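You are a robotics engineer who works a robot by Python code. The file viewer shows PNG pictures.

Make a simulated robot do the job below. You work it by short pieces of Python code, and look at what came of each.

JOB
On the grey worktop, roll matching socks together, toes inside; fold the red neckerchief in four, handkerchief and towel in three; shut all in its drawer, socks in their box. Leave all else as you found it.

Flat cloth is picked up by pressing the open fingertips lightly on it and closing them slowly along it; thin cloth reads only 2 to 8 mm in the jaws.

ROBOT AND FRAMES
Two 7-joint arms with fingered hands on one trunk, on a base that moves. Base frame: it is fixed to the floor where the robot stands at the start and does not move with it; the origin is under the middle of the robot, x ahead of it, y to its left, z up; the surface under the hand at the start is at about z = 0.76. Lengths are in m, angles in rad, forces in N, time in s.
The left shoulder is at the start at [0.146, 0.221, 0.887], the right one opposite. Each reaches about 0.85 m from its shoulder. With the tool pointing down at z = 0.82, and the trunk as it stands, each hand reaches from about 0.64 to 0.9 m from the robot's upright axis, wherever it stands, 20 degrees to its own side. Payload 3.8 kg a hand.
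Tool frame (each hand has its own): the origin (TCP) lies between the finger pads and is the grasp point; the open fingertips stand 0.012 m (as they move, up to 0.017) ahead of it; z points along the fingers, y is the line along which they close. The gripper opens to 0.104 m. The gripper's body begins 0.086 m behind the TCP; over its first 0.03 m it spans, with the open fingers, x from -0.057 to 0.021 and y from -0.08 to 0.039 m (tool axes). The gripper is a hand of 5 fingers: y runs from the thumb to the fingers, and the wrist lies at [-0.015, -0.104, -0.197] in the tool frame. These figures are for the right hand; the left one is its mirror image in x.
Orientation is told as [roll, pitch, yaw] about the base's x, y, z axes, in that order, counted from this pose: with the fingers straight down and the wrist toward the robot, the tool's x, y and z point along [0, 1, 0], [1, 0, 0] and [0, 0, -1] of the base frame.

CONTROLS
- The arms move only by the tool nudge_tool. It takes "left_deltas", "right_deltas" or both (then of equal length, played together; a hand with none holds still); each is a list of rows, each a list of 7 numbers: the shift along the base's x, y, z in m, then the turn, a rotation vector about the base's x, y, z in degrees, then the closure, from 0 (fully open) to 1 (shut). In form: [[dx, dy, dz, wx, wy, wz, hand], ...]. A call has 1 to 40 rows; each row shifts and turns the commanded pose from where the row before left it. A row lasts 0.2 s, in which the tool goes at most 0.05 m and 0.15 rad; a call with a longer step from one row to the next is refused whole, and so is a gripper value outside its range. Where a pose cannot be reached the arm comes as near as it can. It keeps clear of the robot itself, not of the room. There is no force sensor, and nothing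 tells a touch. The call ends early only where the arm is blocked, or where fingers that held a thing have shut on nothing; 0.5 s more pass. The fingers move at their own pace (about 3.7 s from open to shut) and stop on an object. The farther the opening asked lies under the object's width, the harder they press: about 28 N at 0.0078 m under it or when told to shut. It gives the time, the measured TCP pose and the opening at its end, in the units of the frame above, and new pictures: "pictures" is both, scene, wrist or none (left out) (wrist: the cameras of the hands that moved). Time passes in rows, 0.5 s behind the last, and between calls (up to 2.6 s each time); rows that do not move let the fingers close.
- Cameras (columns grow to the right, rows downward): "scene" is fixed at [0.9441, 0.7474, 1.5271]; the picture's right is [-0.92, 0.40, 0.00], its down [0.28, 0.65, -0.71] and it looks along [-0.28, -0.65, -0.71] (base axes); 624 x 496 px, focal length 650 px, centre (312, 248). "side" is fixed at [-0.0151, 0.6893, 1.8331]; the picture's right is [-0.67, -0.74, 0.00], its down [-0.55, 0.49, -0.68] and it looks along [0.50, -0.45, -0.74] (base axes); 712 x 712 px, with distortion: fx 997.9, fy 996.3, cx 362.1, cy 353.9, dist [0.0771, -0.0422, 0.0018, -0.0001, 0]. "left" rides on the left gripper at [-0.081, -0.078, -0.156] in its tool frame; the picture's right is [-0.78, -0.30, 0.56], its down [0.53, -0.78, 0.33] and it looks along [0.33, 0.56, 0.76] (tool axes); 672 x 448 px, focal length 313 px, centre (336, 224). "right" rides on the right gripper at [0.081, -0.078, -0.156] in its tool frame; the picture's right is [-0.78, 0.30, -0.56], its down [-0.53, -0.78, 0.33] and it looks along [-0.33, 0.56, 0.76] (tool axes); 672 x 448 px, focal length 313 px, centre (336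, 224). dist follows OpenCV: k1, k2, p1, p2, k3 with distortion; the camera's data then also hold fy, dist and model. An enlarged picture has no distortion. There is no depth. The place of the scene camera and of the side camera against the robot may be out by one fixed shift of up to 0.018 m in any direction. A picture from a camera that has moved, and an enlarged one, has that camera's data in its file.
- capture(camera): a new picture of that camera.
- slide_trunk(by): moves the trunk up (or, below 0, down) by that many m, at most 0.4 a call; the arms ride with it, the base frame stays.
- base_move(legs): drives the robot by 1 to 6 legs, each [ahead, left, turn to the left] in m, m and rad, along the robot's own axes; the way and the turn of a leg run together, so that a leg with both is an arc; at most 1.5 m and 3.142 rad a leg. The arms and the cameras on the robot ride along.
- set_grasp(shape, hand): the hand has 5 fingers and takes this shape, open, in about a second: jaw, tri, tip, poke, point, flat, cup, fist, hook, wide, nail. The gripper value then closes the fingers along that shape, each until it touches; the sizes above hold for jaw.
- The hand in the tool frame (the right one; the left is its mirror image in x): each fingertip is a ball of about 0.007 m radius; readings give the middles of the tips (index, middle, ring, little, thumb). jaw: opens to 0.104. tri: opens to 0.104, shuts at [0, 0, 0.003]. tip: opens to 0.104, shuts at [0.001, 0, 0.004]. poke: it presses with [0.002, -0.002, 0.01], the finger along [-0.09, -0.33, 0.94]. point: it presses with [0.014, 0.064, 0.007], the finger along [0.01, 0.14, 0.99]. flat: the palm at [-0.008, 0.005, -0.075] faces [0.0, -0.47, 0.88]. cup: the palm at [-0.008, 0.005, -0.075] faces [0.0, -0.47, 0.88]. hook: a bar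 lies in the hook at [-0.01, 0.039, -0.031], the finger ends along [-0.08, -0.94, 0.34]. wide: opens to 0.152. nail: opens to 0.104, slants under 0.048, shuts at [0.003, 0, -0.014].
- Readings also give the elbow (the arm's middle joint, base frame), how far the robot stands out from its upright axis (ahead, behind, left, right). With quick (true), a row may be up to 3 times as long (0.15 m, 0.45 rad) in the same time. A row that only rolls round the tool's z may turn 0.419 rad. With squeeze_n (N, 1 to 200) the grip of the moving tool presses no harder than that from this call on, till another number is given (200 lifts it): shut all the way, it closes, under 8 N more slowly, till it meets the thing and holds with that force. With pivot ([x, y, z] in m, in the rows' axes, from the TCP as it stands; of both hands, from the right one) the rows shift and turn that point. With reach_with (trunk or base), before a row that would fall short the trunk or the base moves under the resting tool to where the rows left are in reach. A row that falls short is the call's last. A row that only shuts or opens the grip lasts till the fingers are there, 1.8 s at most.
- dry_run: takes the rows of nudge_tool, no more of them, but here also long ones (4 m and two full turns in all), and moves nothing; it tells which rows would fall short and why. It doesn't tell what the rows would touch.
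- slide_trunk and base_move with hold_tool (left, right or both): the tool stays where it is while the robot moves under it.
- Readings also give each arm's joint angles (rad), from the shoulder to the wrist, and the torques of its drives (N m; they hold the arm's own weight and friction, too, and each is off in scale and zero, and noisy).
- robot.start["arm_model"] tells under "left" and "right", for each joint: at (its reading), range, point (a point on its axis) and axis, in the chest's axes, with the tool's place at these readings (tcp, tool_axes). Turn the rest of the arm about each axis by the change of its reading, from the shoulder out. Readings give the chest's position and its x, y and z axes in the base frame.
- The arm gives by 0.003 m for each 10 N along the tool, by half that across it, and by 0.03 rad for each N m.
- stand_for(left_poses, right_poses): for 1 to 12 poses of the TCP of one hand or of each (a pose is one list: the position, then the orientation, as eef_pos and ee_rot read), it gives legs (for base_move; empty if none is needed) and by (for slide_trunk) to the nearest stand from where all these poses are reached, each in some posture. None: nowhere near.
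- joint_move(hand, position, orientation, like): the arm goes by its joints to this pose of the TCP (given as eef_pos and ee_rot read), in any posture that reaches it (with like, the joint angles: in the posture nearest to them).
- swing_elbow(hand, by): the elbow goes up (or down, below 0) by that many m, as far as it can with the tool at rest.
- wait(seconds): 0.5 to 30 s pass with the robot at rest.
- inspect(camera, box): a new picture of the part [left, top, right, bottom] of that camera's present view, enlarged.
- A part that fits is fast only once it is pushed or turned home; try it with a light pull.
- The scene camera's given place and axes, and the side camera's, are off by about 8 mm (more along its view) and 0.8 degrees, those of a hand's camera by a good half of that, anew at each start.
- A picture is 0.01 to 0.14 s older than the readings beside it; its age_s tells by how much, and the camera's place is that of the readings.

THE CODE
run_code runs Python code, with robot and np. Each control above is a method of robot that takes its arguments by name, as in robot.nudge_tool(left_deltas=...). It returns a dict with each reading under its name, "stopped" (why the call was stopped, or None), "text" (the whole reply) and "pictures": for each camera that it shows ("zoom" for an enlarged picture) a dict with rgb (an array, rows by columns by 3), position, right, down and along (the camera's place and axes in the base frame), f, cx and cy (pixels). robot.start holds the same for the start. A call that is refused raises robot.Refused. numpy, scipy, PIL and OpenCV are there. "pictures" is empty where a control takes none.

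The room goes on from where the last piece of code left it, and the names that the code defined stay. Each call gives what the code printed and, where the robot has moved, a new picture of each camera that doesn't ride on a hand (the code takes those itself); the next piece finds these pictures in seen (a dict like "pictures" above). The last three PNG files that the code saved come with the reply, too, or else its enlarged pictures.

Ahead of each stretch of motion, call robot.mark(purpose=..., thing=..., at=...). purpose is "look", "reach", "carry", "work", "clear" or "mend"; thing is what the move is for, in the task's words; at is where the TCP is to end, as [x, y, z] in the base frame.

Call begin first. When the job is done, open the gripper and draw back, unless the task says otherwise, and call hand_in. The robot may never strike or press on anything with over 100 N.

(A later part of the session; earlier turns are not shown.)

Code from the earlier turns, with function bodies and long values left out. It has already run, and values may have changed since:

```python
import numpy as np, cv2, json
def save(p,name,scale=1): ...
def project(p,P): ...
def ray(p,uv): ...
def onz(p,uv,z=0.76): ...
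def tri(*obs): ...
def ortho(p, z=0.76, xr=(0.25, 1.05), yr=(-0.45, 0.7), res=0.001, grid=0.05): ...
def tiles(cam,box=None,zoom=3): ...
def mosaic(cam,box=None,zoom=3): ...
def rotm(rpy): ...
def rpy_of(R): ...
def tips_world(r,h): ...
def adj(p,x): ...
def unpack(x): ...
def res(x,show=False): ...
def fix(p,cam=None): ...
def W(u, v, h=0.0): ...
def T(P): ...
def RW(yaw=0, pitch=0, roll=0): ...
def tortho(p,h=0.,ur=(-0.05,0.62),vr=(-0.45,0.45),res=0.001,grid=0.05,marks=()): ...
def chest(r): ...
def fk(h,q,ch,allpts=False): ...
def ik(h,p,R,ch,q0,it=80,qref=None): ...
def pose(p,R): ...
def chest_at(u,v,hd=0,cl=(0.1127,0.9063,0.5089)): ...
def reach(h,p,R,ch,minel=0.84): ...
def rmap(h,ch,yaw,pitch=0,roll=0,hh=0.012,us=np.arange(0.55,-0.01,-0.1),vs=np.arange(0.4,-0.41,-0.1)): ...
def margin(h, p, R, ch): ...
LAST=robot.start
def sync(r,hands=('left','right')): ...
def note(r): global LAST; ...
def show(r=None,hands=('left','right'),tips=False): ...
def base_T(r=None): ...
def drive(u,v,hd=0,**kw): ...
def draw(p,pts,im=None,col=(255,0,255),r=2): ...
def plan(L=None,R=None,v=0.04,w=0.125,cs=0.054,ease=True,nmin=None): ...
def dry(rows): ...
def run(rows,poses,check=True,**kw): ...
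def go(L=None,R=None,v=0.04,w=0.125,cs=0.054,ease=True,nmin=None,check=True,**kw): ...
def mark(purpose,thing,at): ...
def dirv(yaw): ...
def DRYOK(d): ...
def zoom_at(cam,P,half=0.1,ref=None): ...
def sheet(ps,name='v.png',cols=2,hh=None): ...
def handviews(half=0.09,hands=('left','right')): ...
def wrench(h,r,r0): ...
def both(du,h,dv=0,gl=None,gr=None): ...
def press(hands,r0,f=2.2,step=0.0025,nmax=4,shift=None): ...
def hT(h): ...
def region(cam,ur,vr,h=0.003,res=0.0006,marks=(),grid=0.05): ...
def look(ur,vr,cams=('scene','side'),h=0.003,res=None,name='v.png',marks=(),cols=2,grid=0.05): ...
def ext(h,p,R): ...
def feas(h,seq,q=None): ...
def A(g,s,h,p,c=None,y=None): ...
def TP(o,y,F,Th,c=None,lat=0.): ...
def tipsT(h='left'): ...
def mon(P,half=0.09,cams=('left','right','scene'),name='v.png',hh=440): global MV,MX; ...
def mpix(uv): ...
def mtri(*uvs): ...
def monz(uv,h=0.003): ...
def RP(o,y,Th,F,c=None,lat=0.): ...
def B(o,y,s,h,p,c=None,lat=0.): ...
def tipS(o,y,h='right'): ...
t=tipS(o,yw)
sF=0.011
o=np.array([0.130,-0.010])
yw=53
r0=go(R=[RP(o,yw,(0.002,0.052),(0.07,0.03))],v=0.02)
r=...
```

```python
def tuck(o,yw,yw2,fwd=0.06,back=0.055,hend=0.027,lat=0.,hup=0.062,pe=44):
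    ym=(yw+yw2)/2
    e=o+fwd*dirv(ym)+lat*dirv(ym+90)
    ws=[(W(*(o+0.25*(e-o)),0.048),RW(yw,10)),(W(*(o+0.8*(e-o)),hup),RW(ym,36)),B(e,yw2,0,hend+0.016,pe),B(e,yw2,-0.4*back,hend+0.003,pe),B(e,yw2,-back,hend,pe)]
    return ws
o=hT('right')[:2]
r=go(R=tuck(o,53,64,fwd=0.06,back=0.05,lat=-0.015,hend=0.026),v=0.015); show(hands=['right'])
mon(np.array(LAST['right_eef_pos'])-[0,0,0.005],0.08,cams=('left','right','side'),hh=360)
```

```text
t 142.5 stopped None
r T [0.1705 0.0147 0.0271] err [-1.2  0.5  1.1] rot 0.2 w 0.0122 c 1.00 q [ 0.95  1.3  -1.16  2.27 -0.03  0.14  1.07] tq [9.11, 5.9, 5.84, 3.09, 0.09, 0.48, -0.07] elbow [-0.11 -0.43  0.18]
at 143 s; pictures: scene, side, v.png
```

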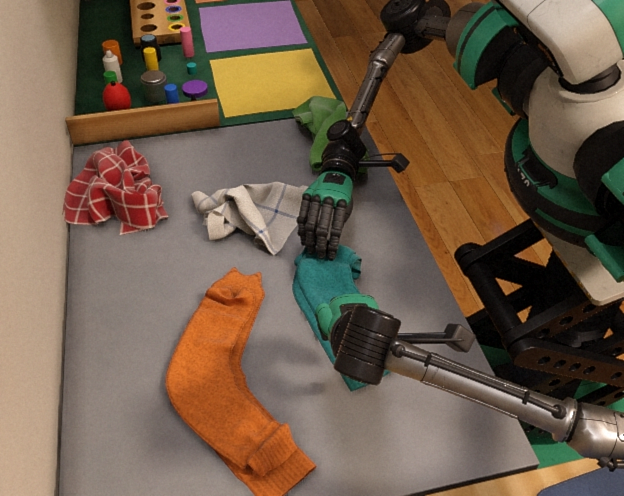

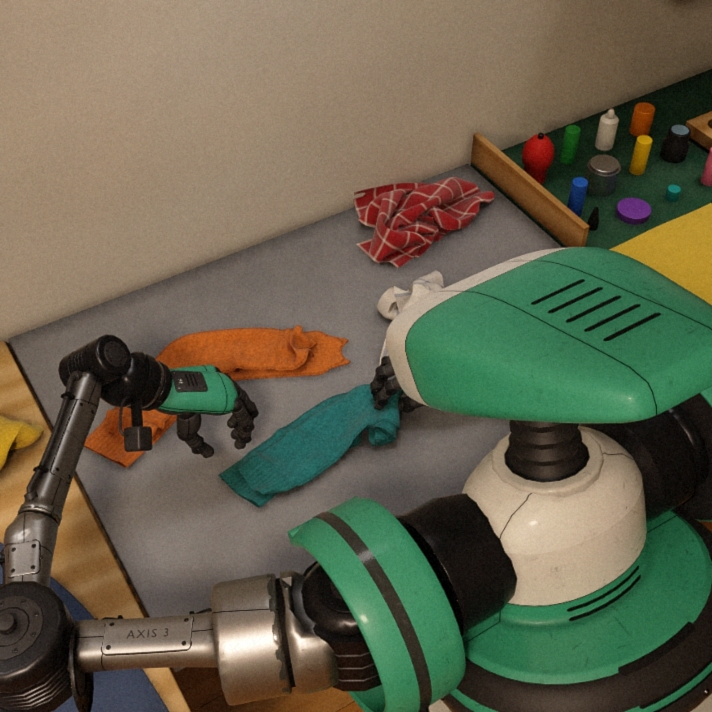

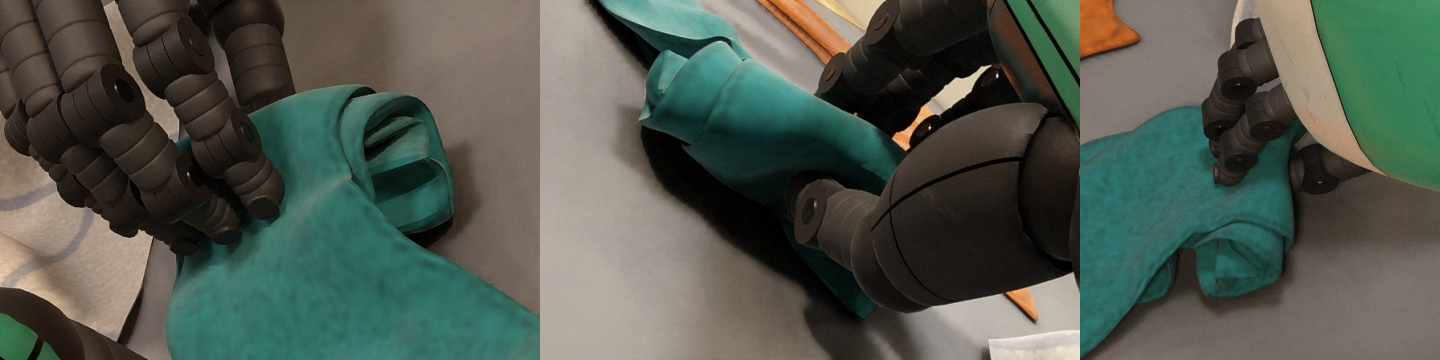

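```python
def release(o,yw,hF=0.026,sF=0.011,hov=0.066):
    return [RP(o,yw,(sF-0.046,0.011),(sF-0.009,hF+0.007)),RP(o,yw,(sF-0.07,0.011),(sF-0.02,hF)),RP(o,yw,(sF-0.066,0.045),(sF-0.0,0.056)),RP(o,yw,(sF-0.045,hov),(sF+0.045,hov-0.012))]
o=hT('right')[:2]; yw=66
r=go(R=release(o,yw),v=[0.012,0.012,0.02,0.02]); show(hands=['right'])
mon(W(*o,0.012),0.08,cams=('left','right','side'),hh=360)
look((0.06,0.28),(-0.07,0.25),cams=('side','right'),name='v2.png',h=0.012,res=0.00055)
```

```text
t 146.1 stopped None
r T [0.1753 0.0248 0.0636] err [-1.1  0.1  1.1] rot 0.4 w 0.0771 c 0.27 q [ 2.76  0.51 -2.47  2.13 -0.94  0.44  3.01] tq [12.04, -0.06, 4.95, -3.77, -0.13, -0.7, -0.14] elbow [ 0.   -0.28  0.45]
at 146 s; pictures: scene, side, v.png, v2.png
```

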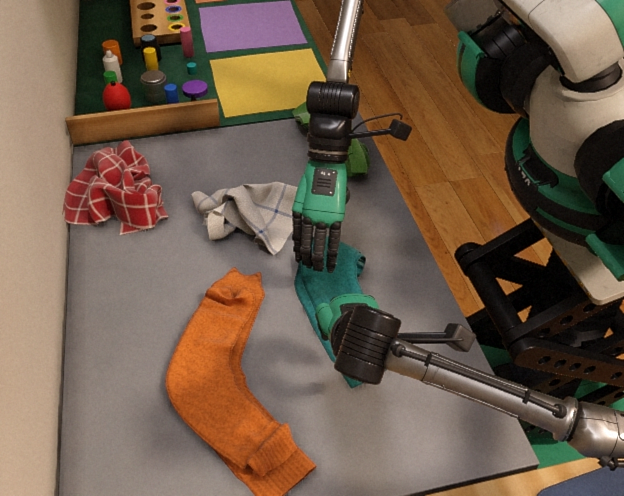

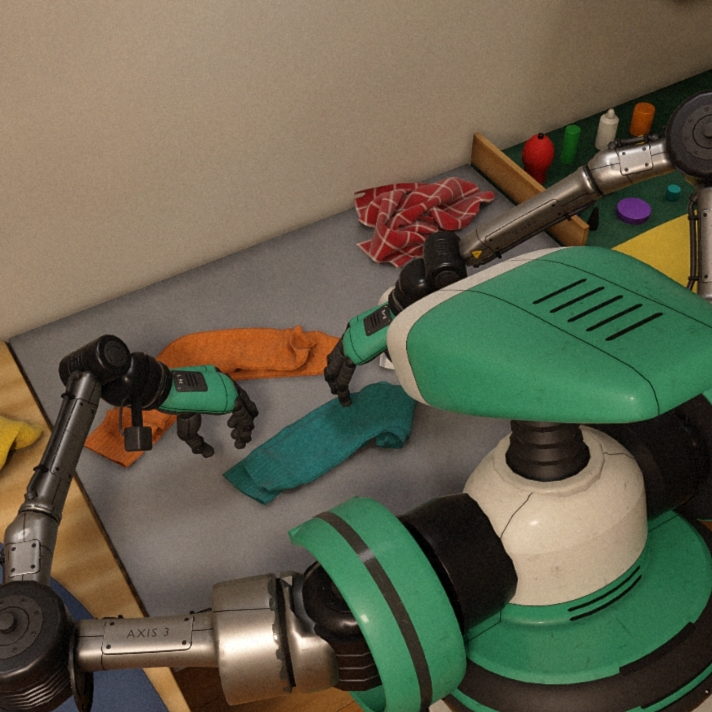

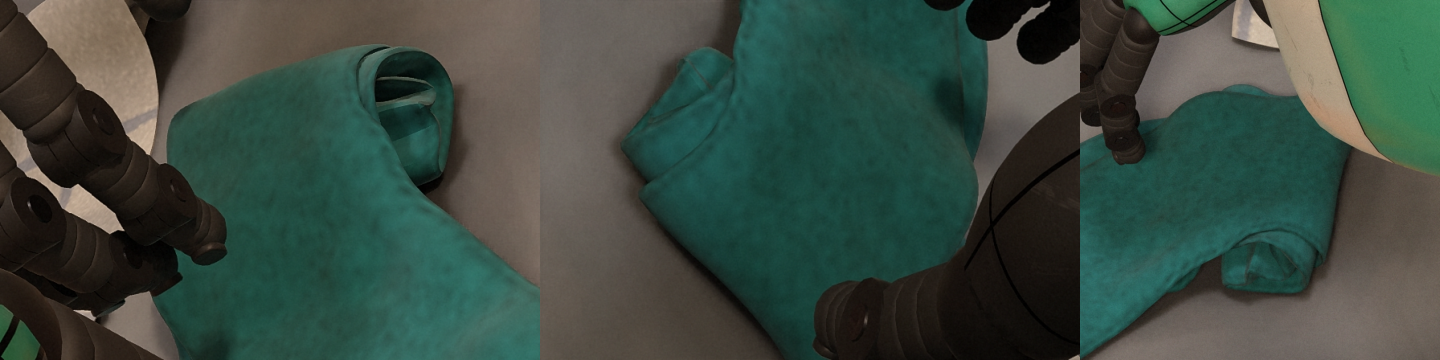

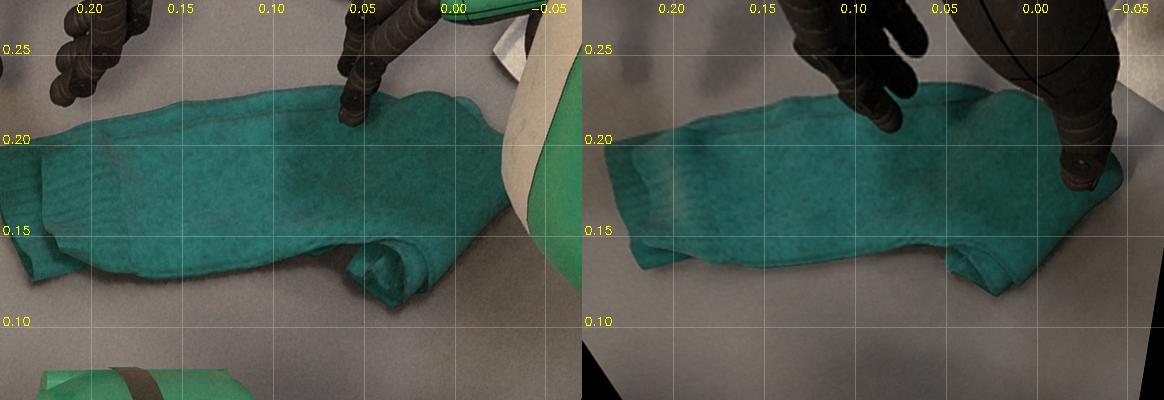

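```python
o=np.array([0.157,-0.011]); yw=68
r0=go(R=[RP(o,yw,(0.002,0.056),(0.074,0.032))],v=0.02)
r=go(R=[RP(o,yw,(0.003,0.028),(0.074,0.0095))],v=0.01); print(wrench('right',r,r0),tipS(o,yw))
r=go(R=[RP(o,yw,(0.012,0.023),(0.056,0.0105)),RP(o,yw,(0.016,0.021),(0.051,0.016),1.0)],cs=0.05,squeeze_n=10); show(hands=['right']); print(tipS(o,yw))
mon(np.array(LAST['right_eef_pos'])+[0,0,0.005],0.08,cams=('left','right','side'),hh=360)
```

```text
[-0.0905 -0.7305  3.3952] [(0.072, 0.008, 0.011), (0.073, -0.01, 0.01), (0.075, -0.025, 0.013), (0.079, -0.041, 0.026), (0.002, 0.002, 0.03)]
t 151.8 stopped None
r T [0.1681 0.0206 0.022 ] err [-1.5  0.4  1. ] rot 0.3 w 0.0175 c 1.00 q [ 2.7   0.46 -2.54  2.14 -0.99  0.33  3.  ] tq [12.18, 0.42, 4.72, -2.87, 0.01, -0.58, -0.16] elbow [ 0.02 -0.27  0.44]
[(0.047, 0.008, 0.016), (0.047, -0.009, 0.017), (0.044, -0.025, 0.021), (0.047, -0.041, 0.033), (0.021, 0.002, 0.024)]
at 152 s; pictures: scene, side, v.png
```

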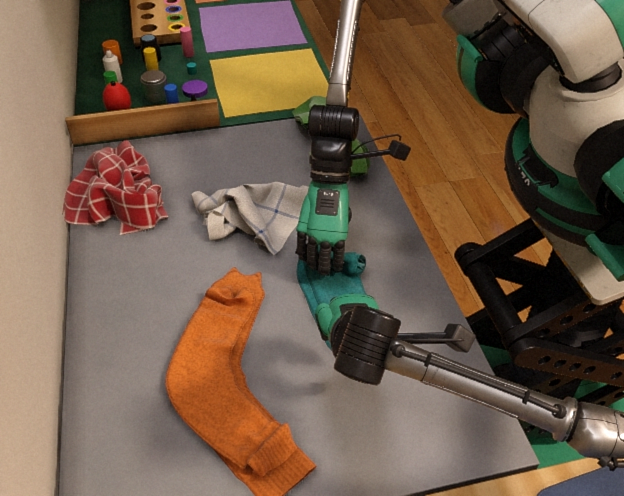

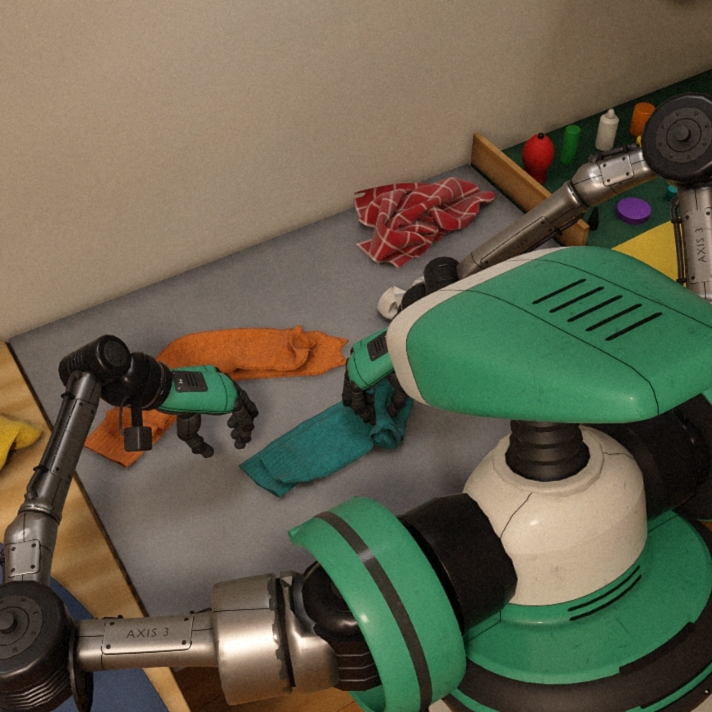

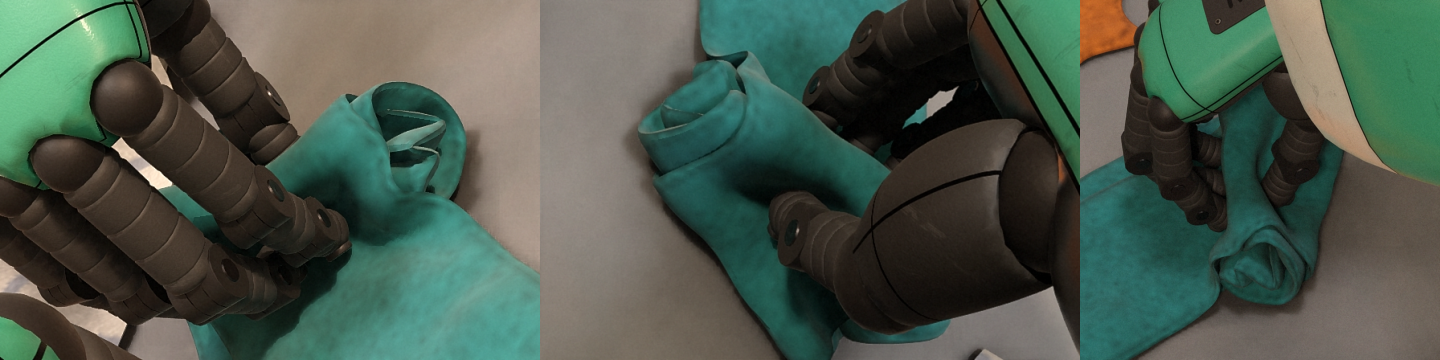

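```python
o=hT('right')[:2]
r=go(R=tuck(o,68,94,fwd=0.07,back=0.05,lat=-0.0,hend=0.027,hup=0.068),v=0.015); show(hands=['right'])
mon(np.array(LAST['right_eef_pos'])-[0,0,0.005],0.08,cams=('left','right','side'),hh=360)
```

```text
t 155.3 stopped None
r T [0.183  0.0397 0.028 ] err [-1.2  0.1  1. ] rot 0.3 w 0.0114 c 1.00 q [ 1.31  1.01 -1.37  1.83 -0.39  0.79  1.45] tq [13.09, 2.72, 6.92, 2.21, 0.67, 0.16, -0.05] elbow [-0.02 -0.39  0.17]
at 155 s; pictures: scene, side, v.png
```

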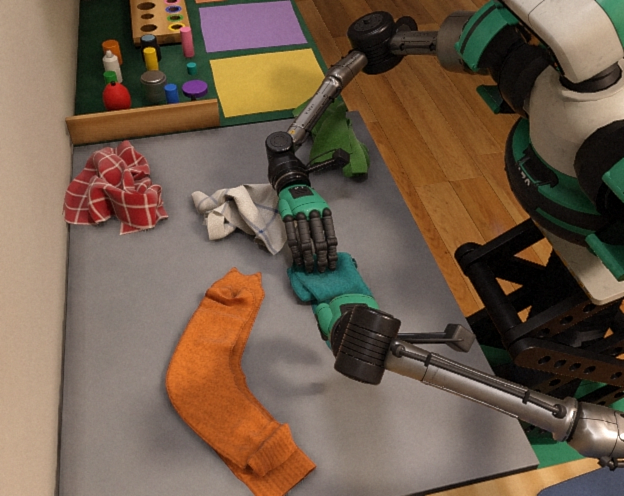

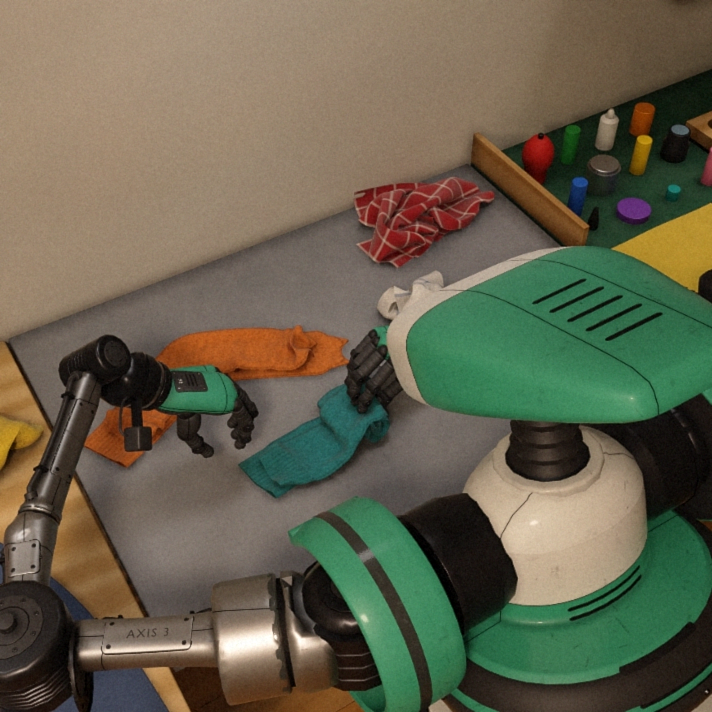

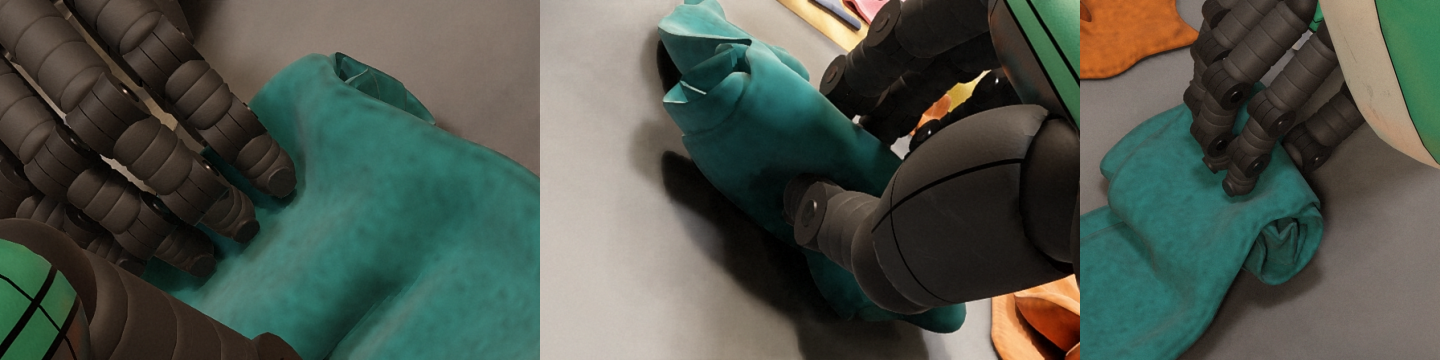

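```python
o=hT('right')[:2]-0.025*dirv(94); yw=94
r=go(R=[B(o,yw,0,0.0255,42)]+release(o,yw,hF=0.028,hov=0.07),v=[0.012,0.012,0.012,0.02,0.02]); show(hands=['right'])
mon(W(*o,0.012),0.085,cams=('left','right','side'),hh=360)
look((0.08,0.3),(-0.07,0.23),cams=('side','right'),name='v2.png',h=0.014,res=0.00055)
```

```text
t 159.3 stopped None
r T [0.1842 0.0259 0.0677] err [-1.  -0.2  1.2] rot 0.4 w 0.0787 c 0.27 q [ 1.98  0.78 -1.64  1.94 -1.25  1.09  2.61] tq [14.58, 0.39, 7.82, -0.64, 0.33, -0.6, -0.14] elbow [ 0.05 -0.34  0.28]
at 159 s; pictures: scene, side, v.png, v2.png
```

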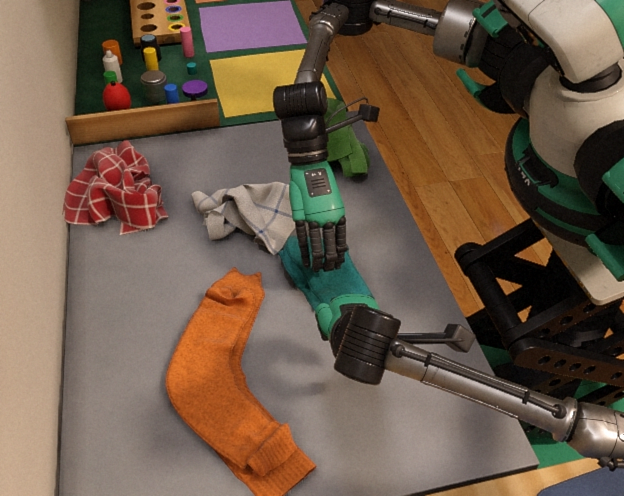

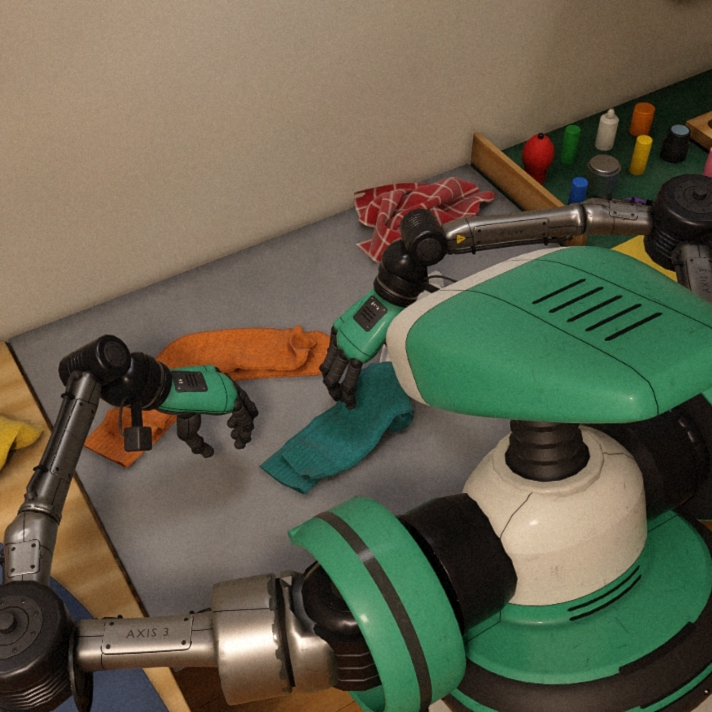

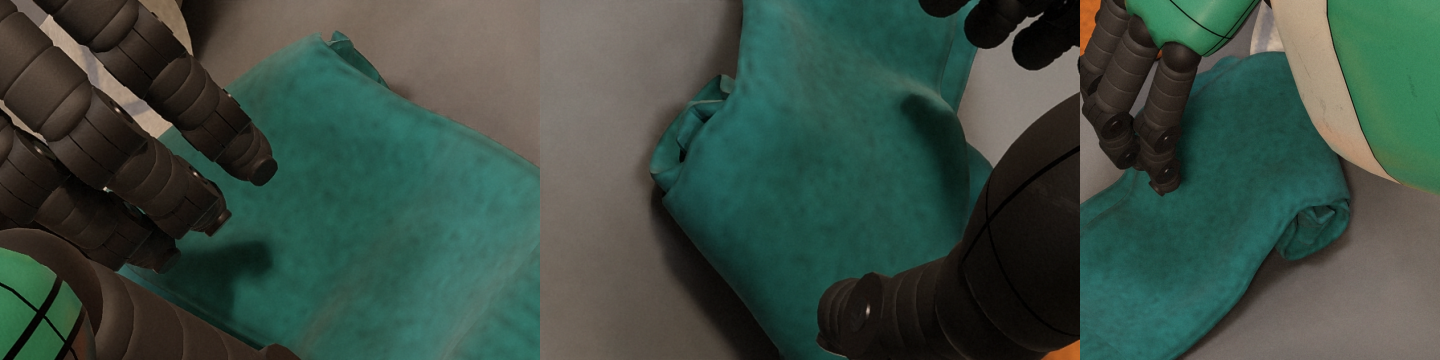

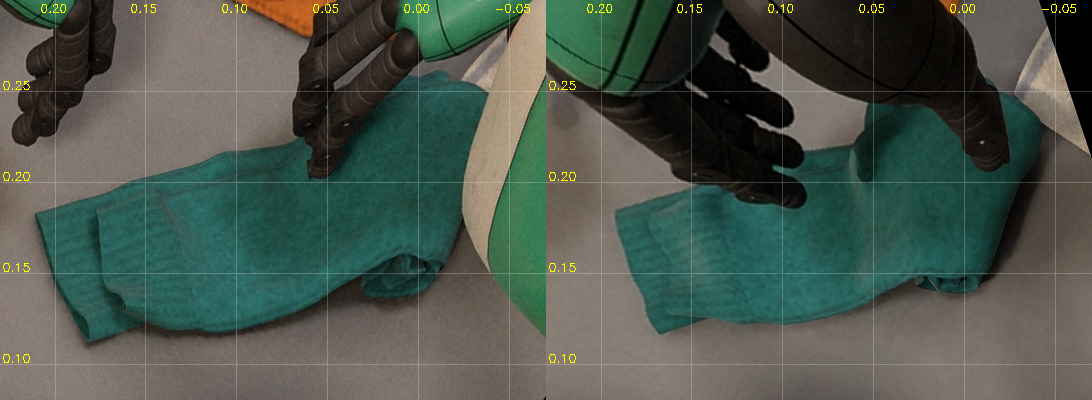

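```python
o=np.array([0.186,-0.024]); yw=80
r0=go(R=[RP(o,yw,(-0.012,0.058),(0.07,0.034))],L=[(W(0.16,0.40,0.12),RW(-85,5))],v=[0.035])
r=go(R=[RP(o,yw,(-0.011,0.028),(0.07,0.0095))],v=0.01); print(wrench('right',r,r0),tipS(o,yw))
r=go(R=[RP(o,yw,(0.002,0.0245),(0.05,0.0098)),RP(o,yw,(0.006,0.0245),(0.044,0.011),1.0)],cs=0.05,squeeze_n=7); show(hands=['right']); print(tipS(o,yw))
mon(np.array(LAST['right_eef_pos'])+[0,0,0.0],0.08,cams=('left','right','side'),hh=360)
```

```text
[-0.266  -0.734   2.8334] [(0.07, 0.007, 0.01), (0.069, -0.009, 0.009), (0.071, -0.026, 0.014), (0.075, -0.041, 0.027), (-0.012, 0.001, 0.029)]
t 166.1 stopped None
r T [0.1892 0.0012 0.0214] err [-1.4 -0.4  1.4] rot 0.4 w 0.0217 c 1.00 q [ 2.03  0.72 -1.79  1.95 -1.44  1.12  2.94] tq [14.67, -0.16, 7.28, -0.5, 0.0, -0.38, -0.11] elbow [ 0.06 -0.33  0.29]
[(0.04, 0.007, 0.014), (0.039, -0.01, 0.012), (0.038, -0.025, 0.018), (0.043, -0.042, 0.028), (0.011, 0.002, 0.024)]
at 167 s; pictures: scene, side, v.png
```

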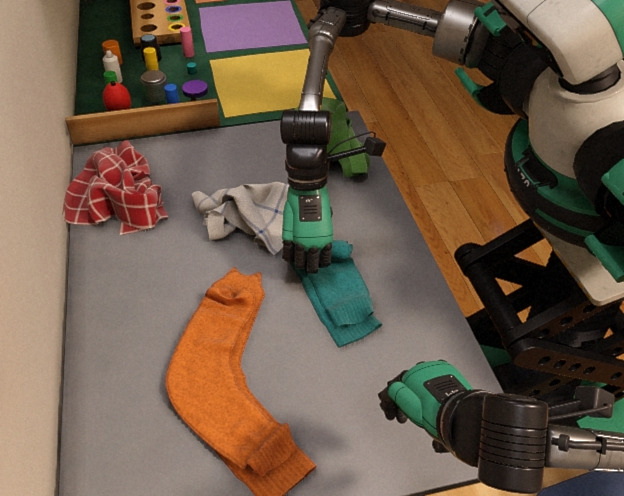

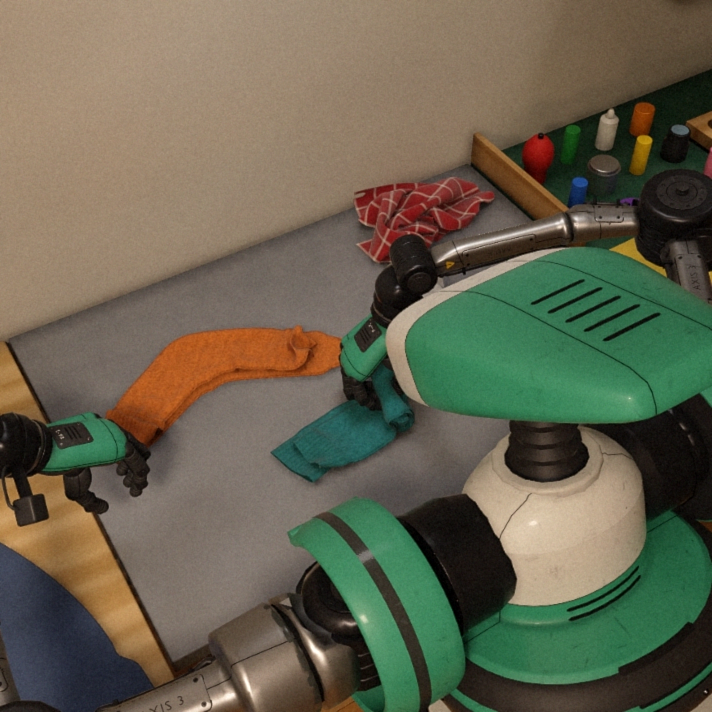

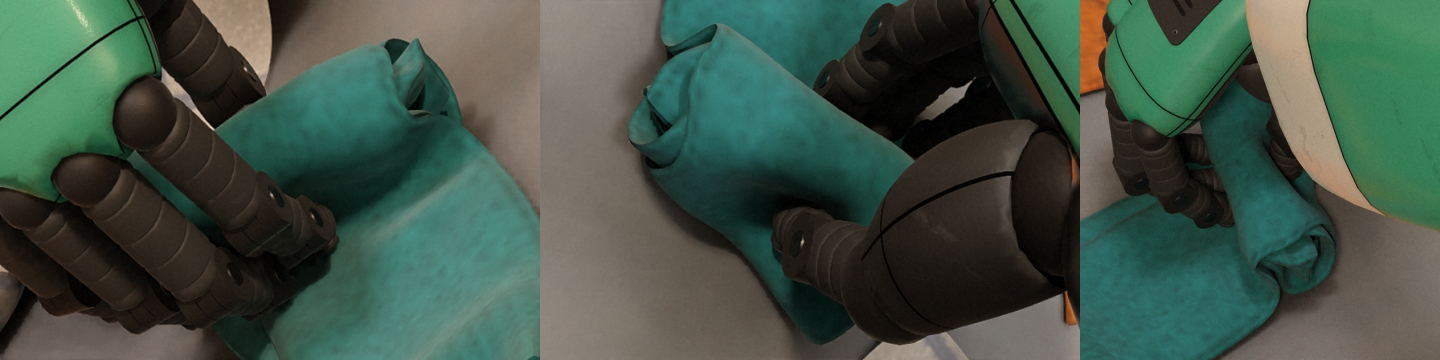

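```python
r=go(R=[(W(0.185,0.02,0.07),RW(84,-5)),(W(0.17,0.08,0.165),RW(88,25)),(W(0.16,0.13,0.185),RW(90,42))],v=0.03); show(hands=['right'])
mon(np.array(LAST['right_eef_pos'])-[0,0,0.06],0.13,cams=('left','scene','side'),hh=360)
```

```text
t 169.5 stopped None
r T [0.1587 0.1299 0.1857] err [-1.3  0.1  0.7] rot 0.3 w 0.0156 c 1.00 q [ 1.63  0.89 -1.3   2.09 -0.8   0.52  2.27] tq [12.89, 1.37, 7.64, 0.51, 0.47, -0.77, -0.12] elbow [ 0.02 -0.37  0.22]
at 170 s; pictures: scene, side, v.png
```

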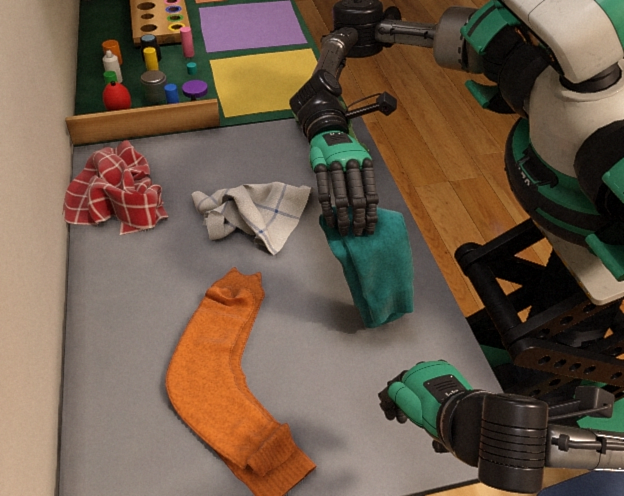

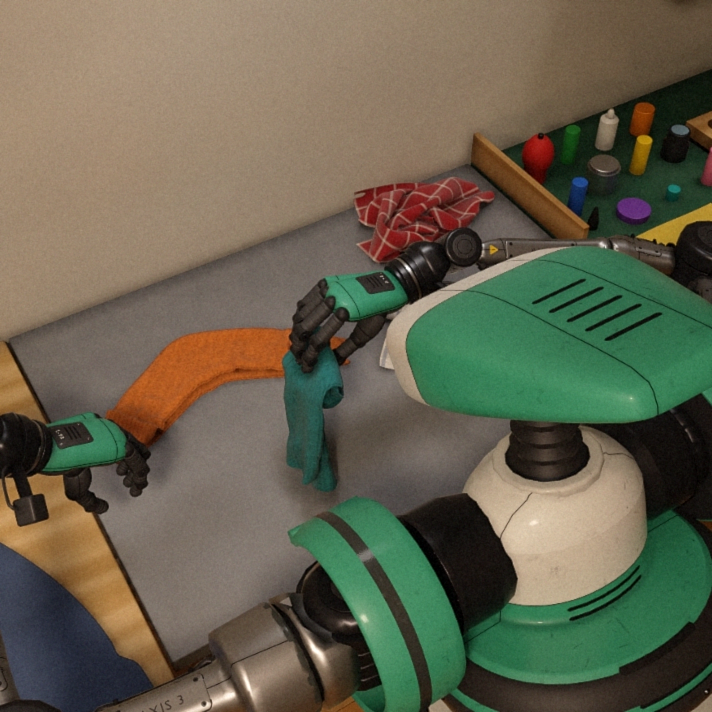

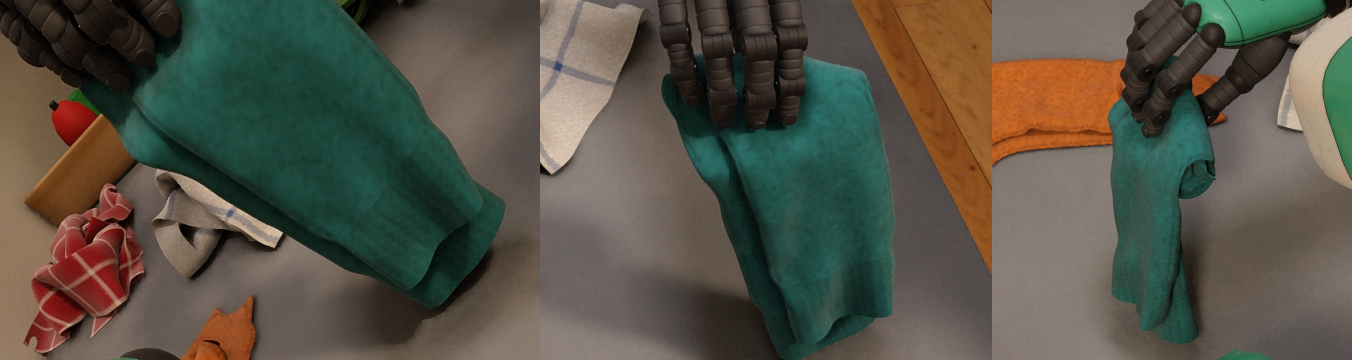

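```python
r=go(R=[(W(0.16,0.175,0.165),),(W(0.16,0.235,0.10),),(W(0.16,0.272,0.05),),(W(0.16,0.28,0.035),)],L=[(W(0.15,0.42,0.13),),(W(0.13,0.44,0.14),),(None,),(None,)],v=[0.025,0.03,0.025,0.012]); show(hands=['right'])
mon(np.array(LAST['right_eef_pos'])-[0,0.02,0.01],0.1,cams=('right','scene','side'),hh=360)
```

```text
t 173.5 stopped None
r T [0.159  0.2803 0.0357] err [-0.9  0.4  0.7] rot 0.2 w 0.0152 c 1.00 q [ 1.44  0.39 -1.52  1.74 -1.    0.25  2.12] tq [15.0, -1.3, 7.74, 3.02, 0.11, -0.7, -0.1] elbow [ 0.08 -0.24  0.14]
at 174 s; pictures: scene, side, v.png
```

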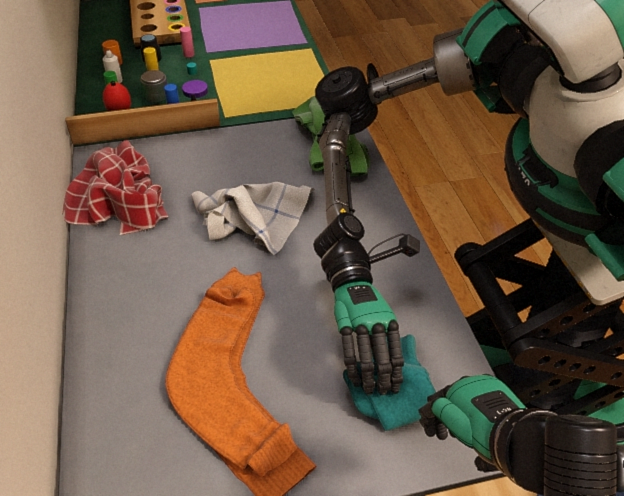

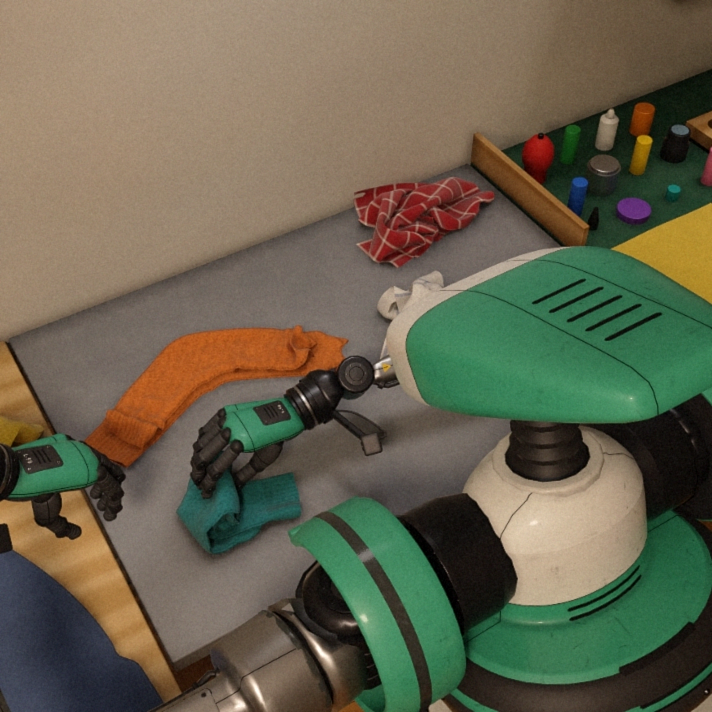

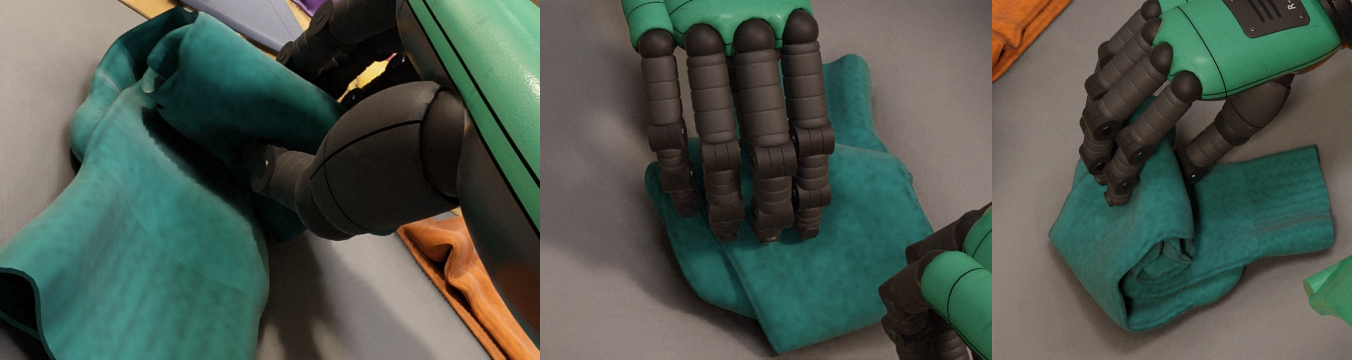

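```python
o=hT('right')[:2]; yw=90; print(tipS(o,yw))
r=go(R=[RP(o,yw,(-0.034,0.022),(0.004,0.041)),RP(o,yw,(-0.058,0.024),(-0.004,0.037)),RP(o,yw,(-0.06,0.055),(0.01,0.066)),RP(o,yw,(-0.055,0.08),(0.04,0.068))],v=[0.012,0.012,0.02,0.02]); show(hands=['right'])
mon(W(*o,0.015),0.1,cams=('left','right','side'),hh=360)
look((0.04,0.26),(0.12,0.38),cams=('side','scene'),name='v2.png',h=0.01,res=0.0005)
```

```text
[(0.014, 0.006, 0.043), (0.013, -0.01, 0.043), (0.008, -0.027, 0.042), (-0.001, -0.042, 0.052), (-0.009, 0.002, 0.026)]
t 177.3 stopped None
r T [0.1584 0.2725 0.0767] err [-1.7 -0.1  0.2] rot 0.2 w 0.0828 c 0.22 q [ 2.31 -0.06 -1.94  1.47 -0.92  0.76  2.87] tq [15.33, 4.59, 6.96, -3.43, 0.05, -0.71, -0.05] elbow [ 0.09 -0.11  0.37]
at 177 s; pictures: scene, side, v.png, v2.png
```

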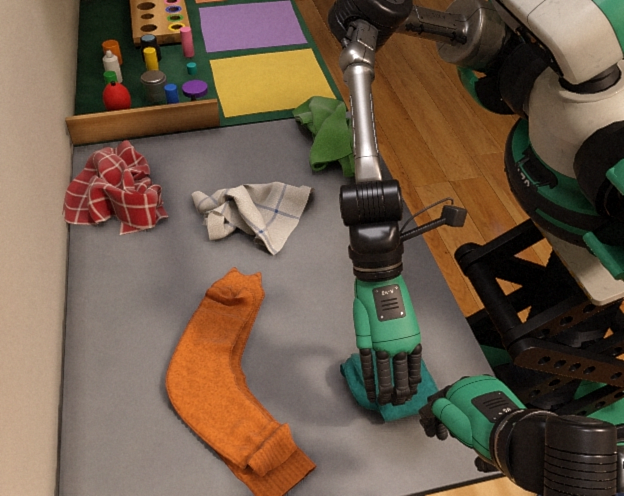

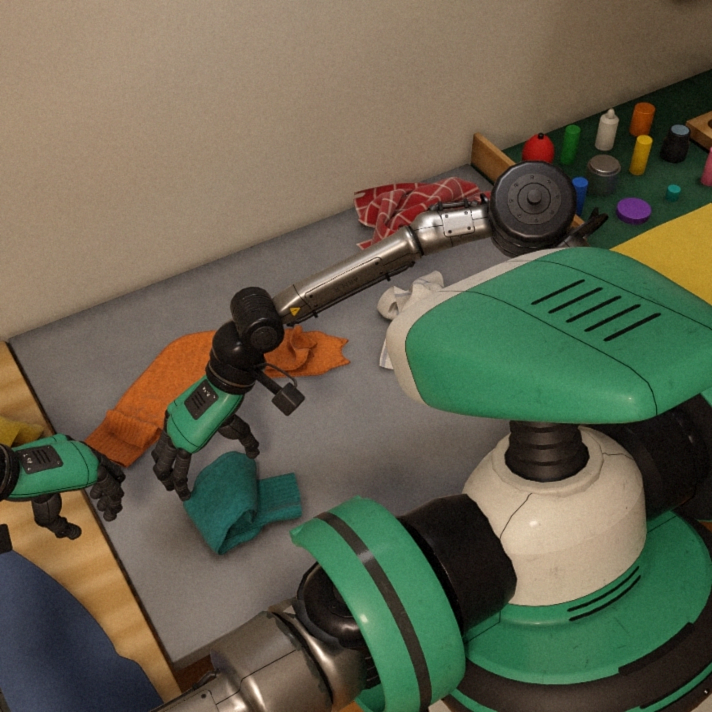

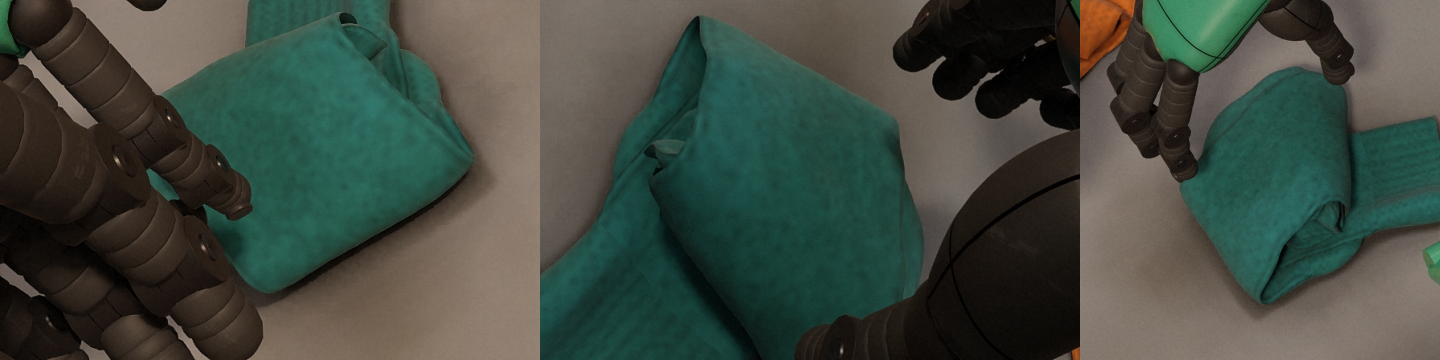

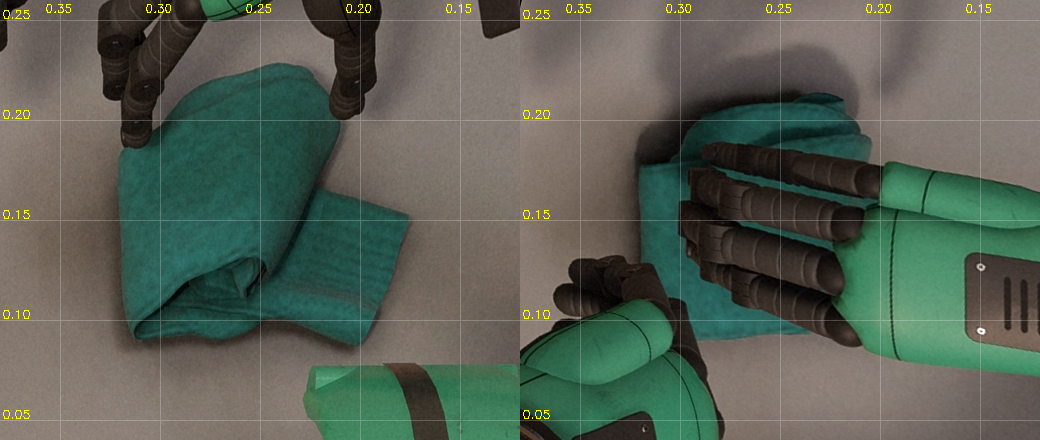

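```python
o=np.array([0.148,0.235]); yw=84
r0=go(R=[RP(o,yw,(-0.006,0.058),(0.102,0.032))],v=0.02)
r=go(R=[RP(o,yw,(-0.006,0.033),(0.102,0.0075))],v=0.012); print(wrench('right',r,r0),tipS(o,yw))
r=go(R=[RP(o,yw,(0.0,0.03),(0.068,0.009)),RP(o,yw,(0.004,0.029),(0.046,0.018),1.0)],cs=0.054,squeeze_n=7); show(hands=['right']); print(tipS(o,yw))
mon(np.array(LAST['right_eef_pos'])+[0,0,0.0],0.09,cams=('left','right','side'),hh=360)
```

```text
[-0.1474 -0.9031  1.3693] [(0.102, 0.007, 0.006), (0.101, -0.01, 0.006), (0.103, -0.027, 0.01), (0.103, -0.042, 0.027), (-0.007, 0.001, 0.033)]
t 184.0 stopped None
r T [0.1497 0.2604 0.0266] err [-1.1 -0.2  0.7] rot 0.3 w 0.0129 c 1.00 q [ 2.37 -0.18 -2.08  1.47 -0.91  0.71  3.01] tq [13.84, 5.19, 5.47, -4.09, 0.01, -0.43, -0.12] elbow [ 0.08 -0.08  0.38]
[(0.036, 0.006, 0.019), (0.036, -0.01, 0.019), (0.033, -0.027, 0.024), (0.07, -0.042, 0.028), (0.009, 0.001, 0.028)]
at 184 s; pictures: scene, side, v.png
```

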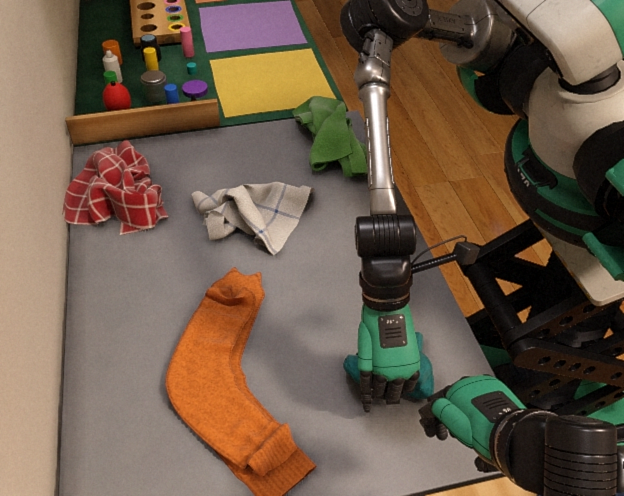

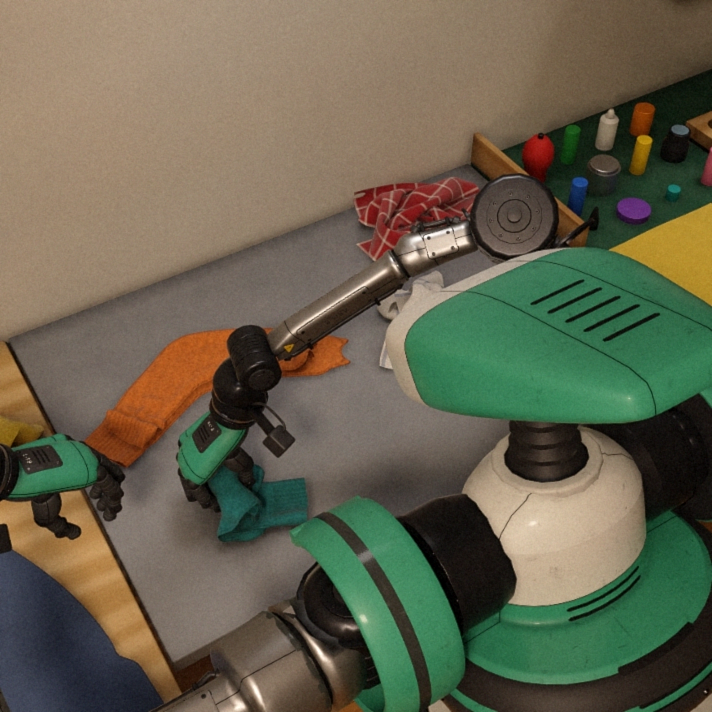

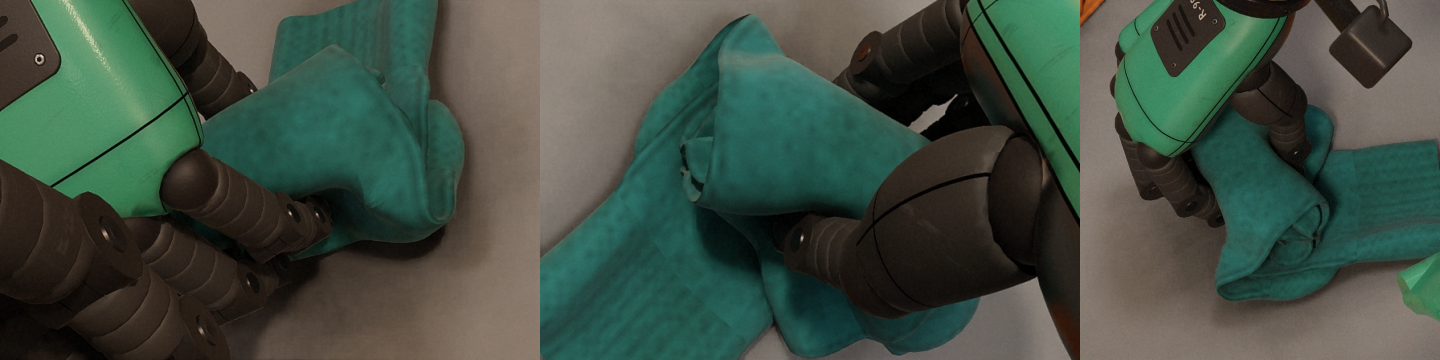

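```python
o=hT('right')[:2]
r=go(R=[B(o,yw,0.0,0.05,5),B(o,yw,0.0,0.055,30),B(o,yw,-0.015,0.036,44)],v=0.015); show(hands=['right'])
mon(np.array(LAST['right_eef_pos'])+[0,0,0.0],0.09,cams=('left','right','side'),hh=360)
```

```text
t 186.6 stopped None
r T [0.1487 0.245  0.0368] err [-0.6 -0.8  0.8] rot 0.2 w 0.0125 c 1.00 q [ 1.43  0.55 -1.57  1.92 -1.3   0.09  2.43] tq [13.24, -0.88, 7.44, 3.2, 0.11, -0.95, -0.1] elbow [ 0.06 -0.28  0.15]
at 187 s; pictures: scene, side, v.png
```

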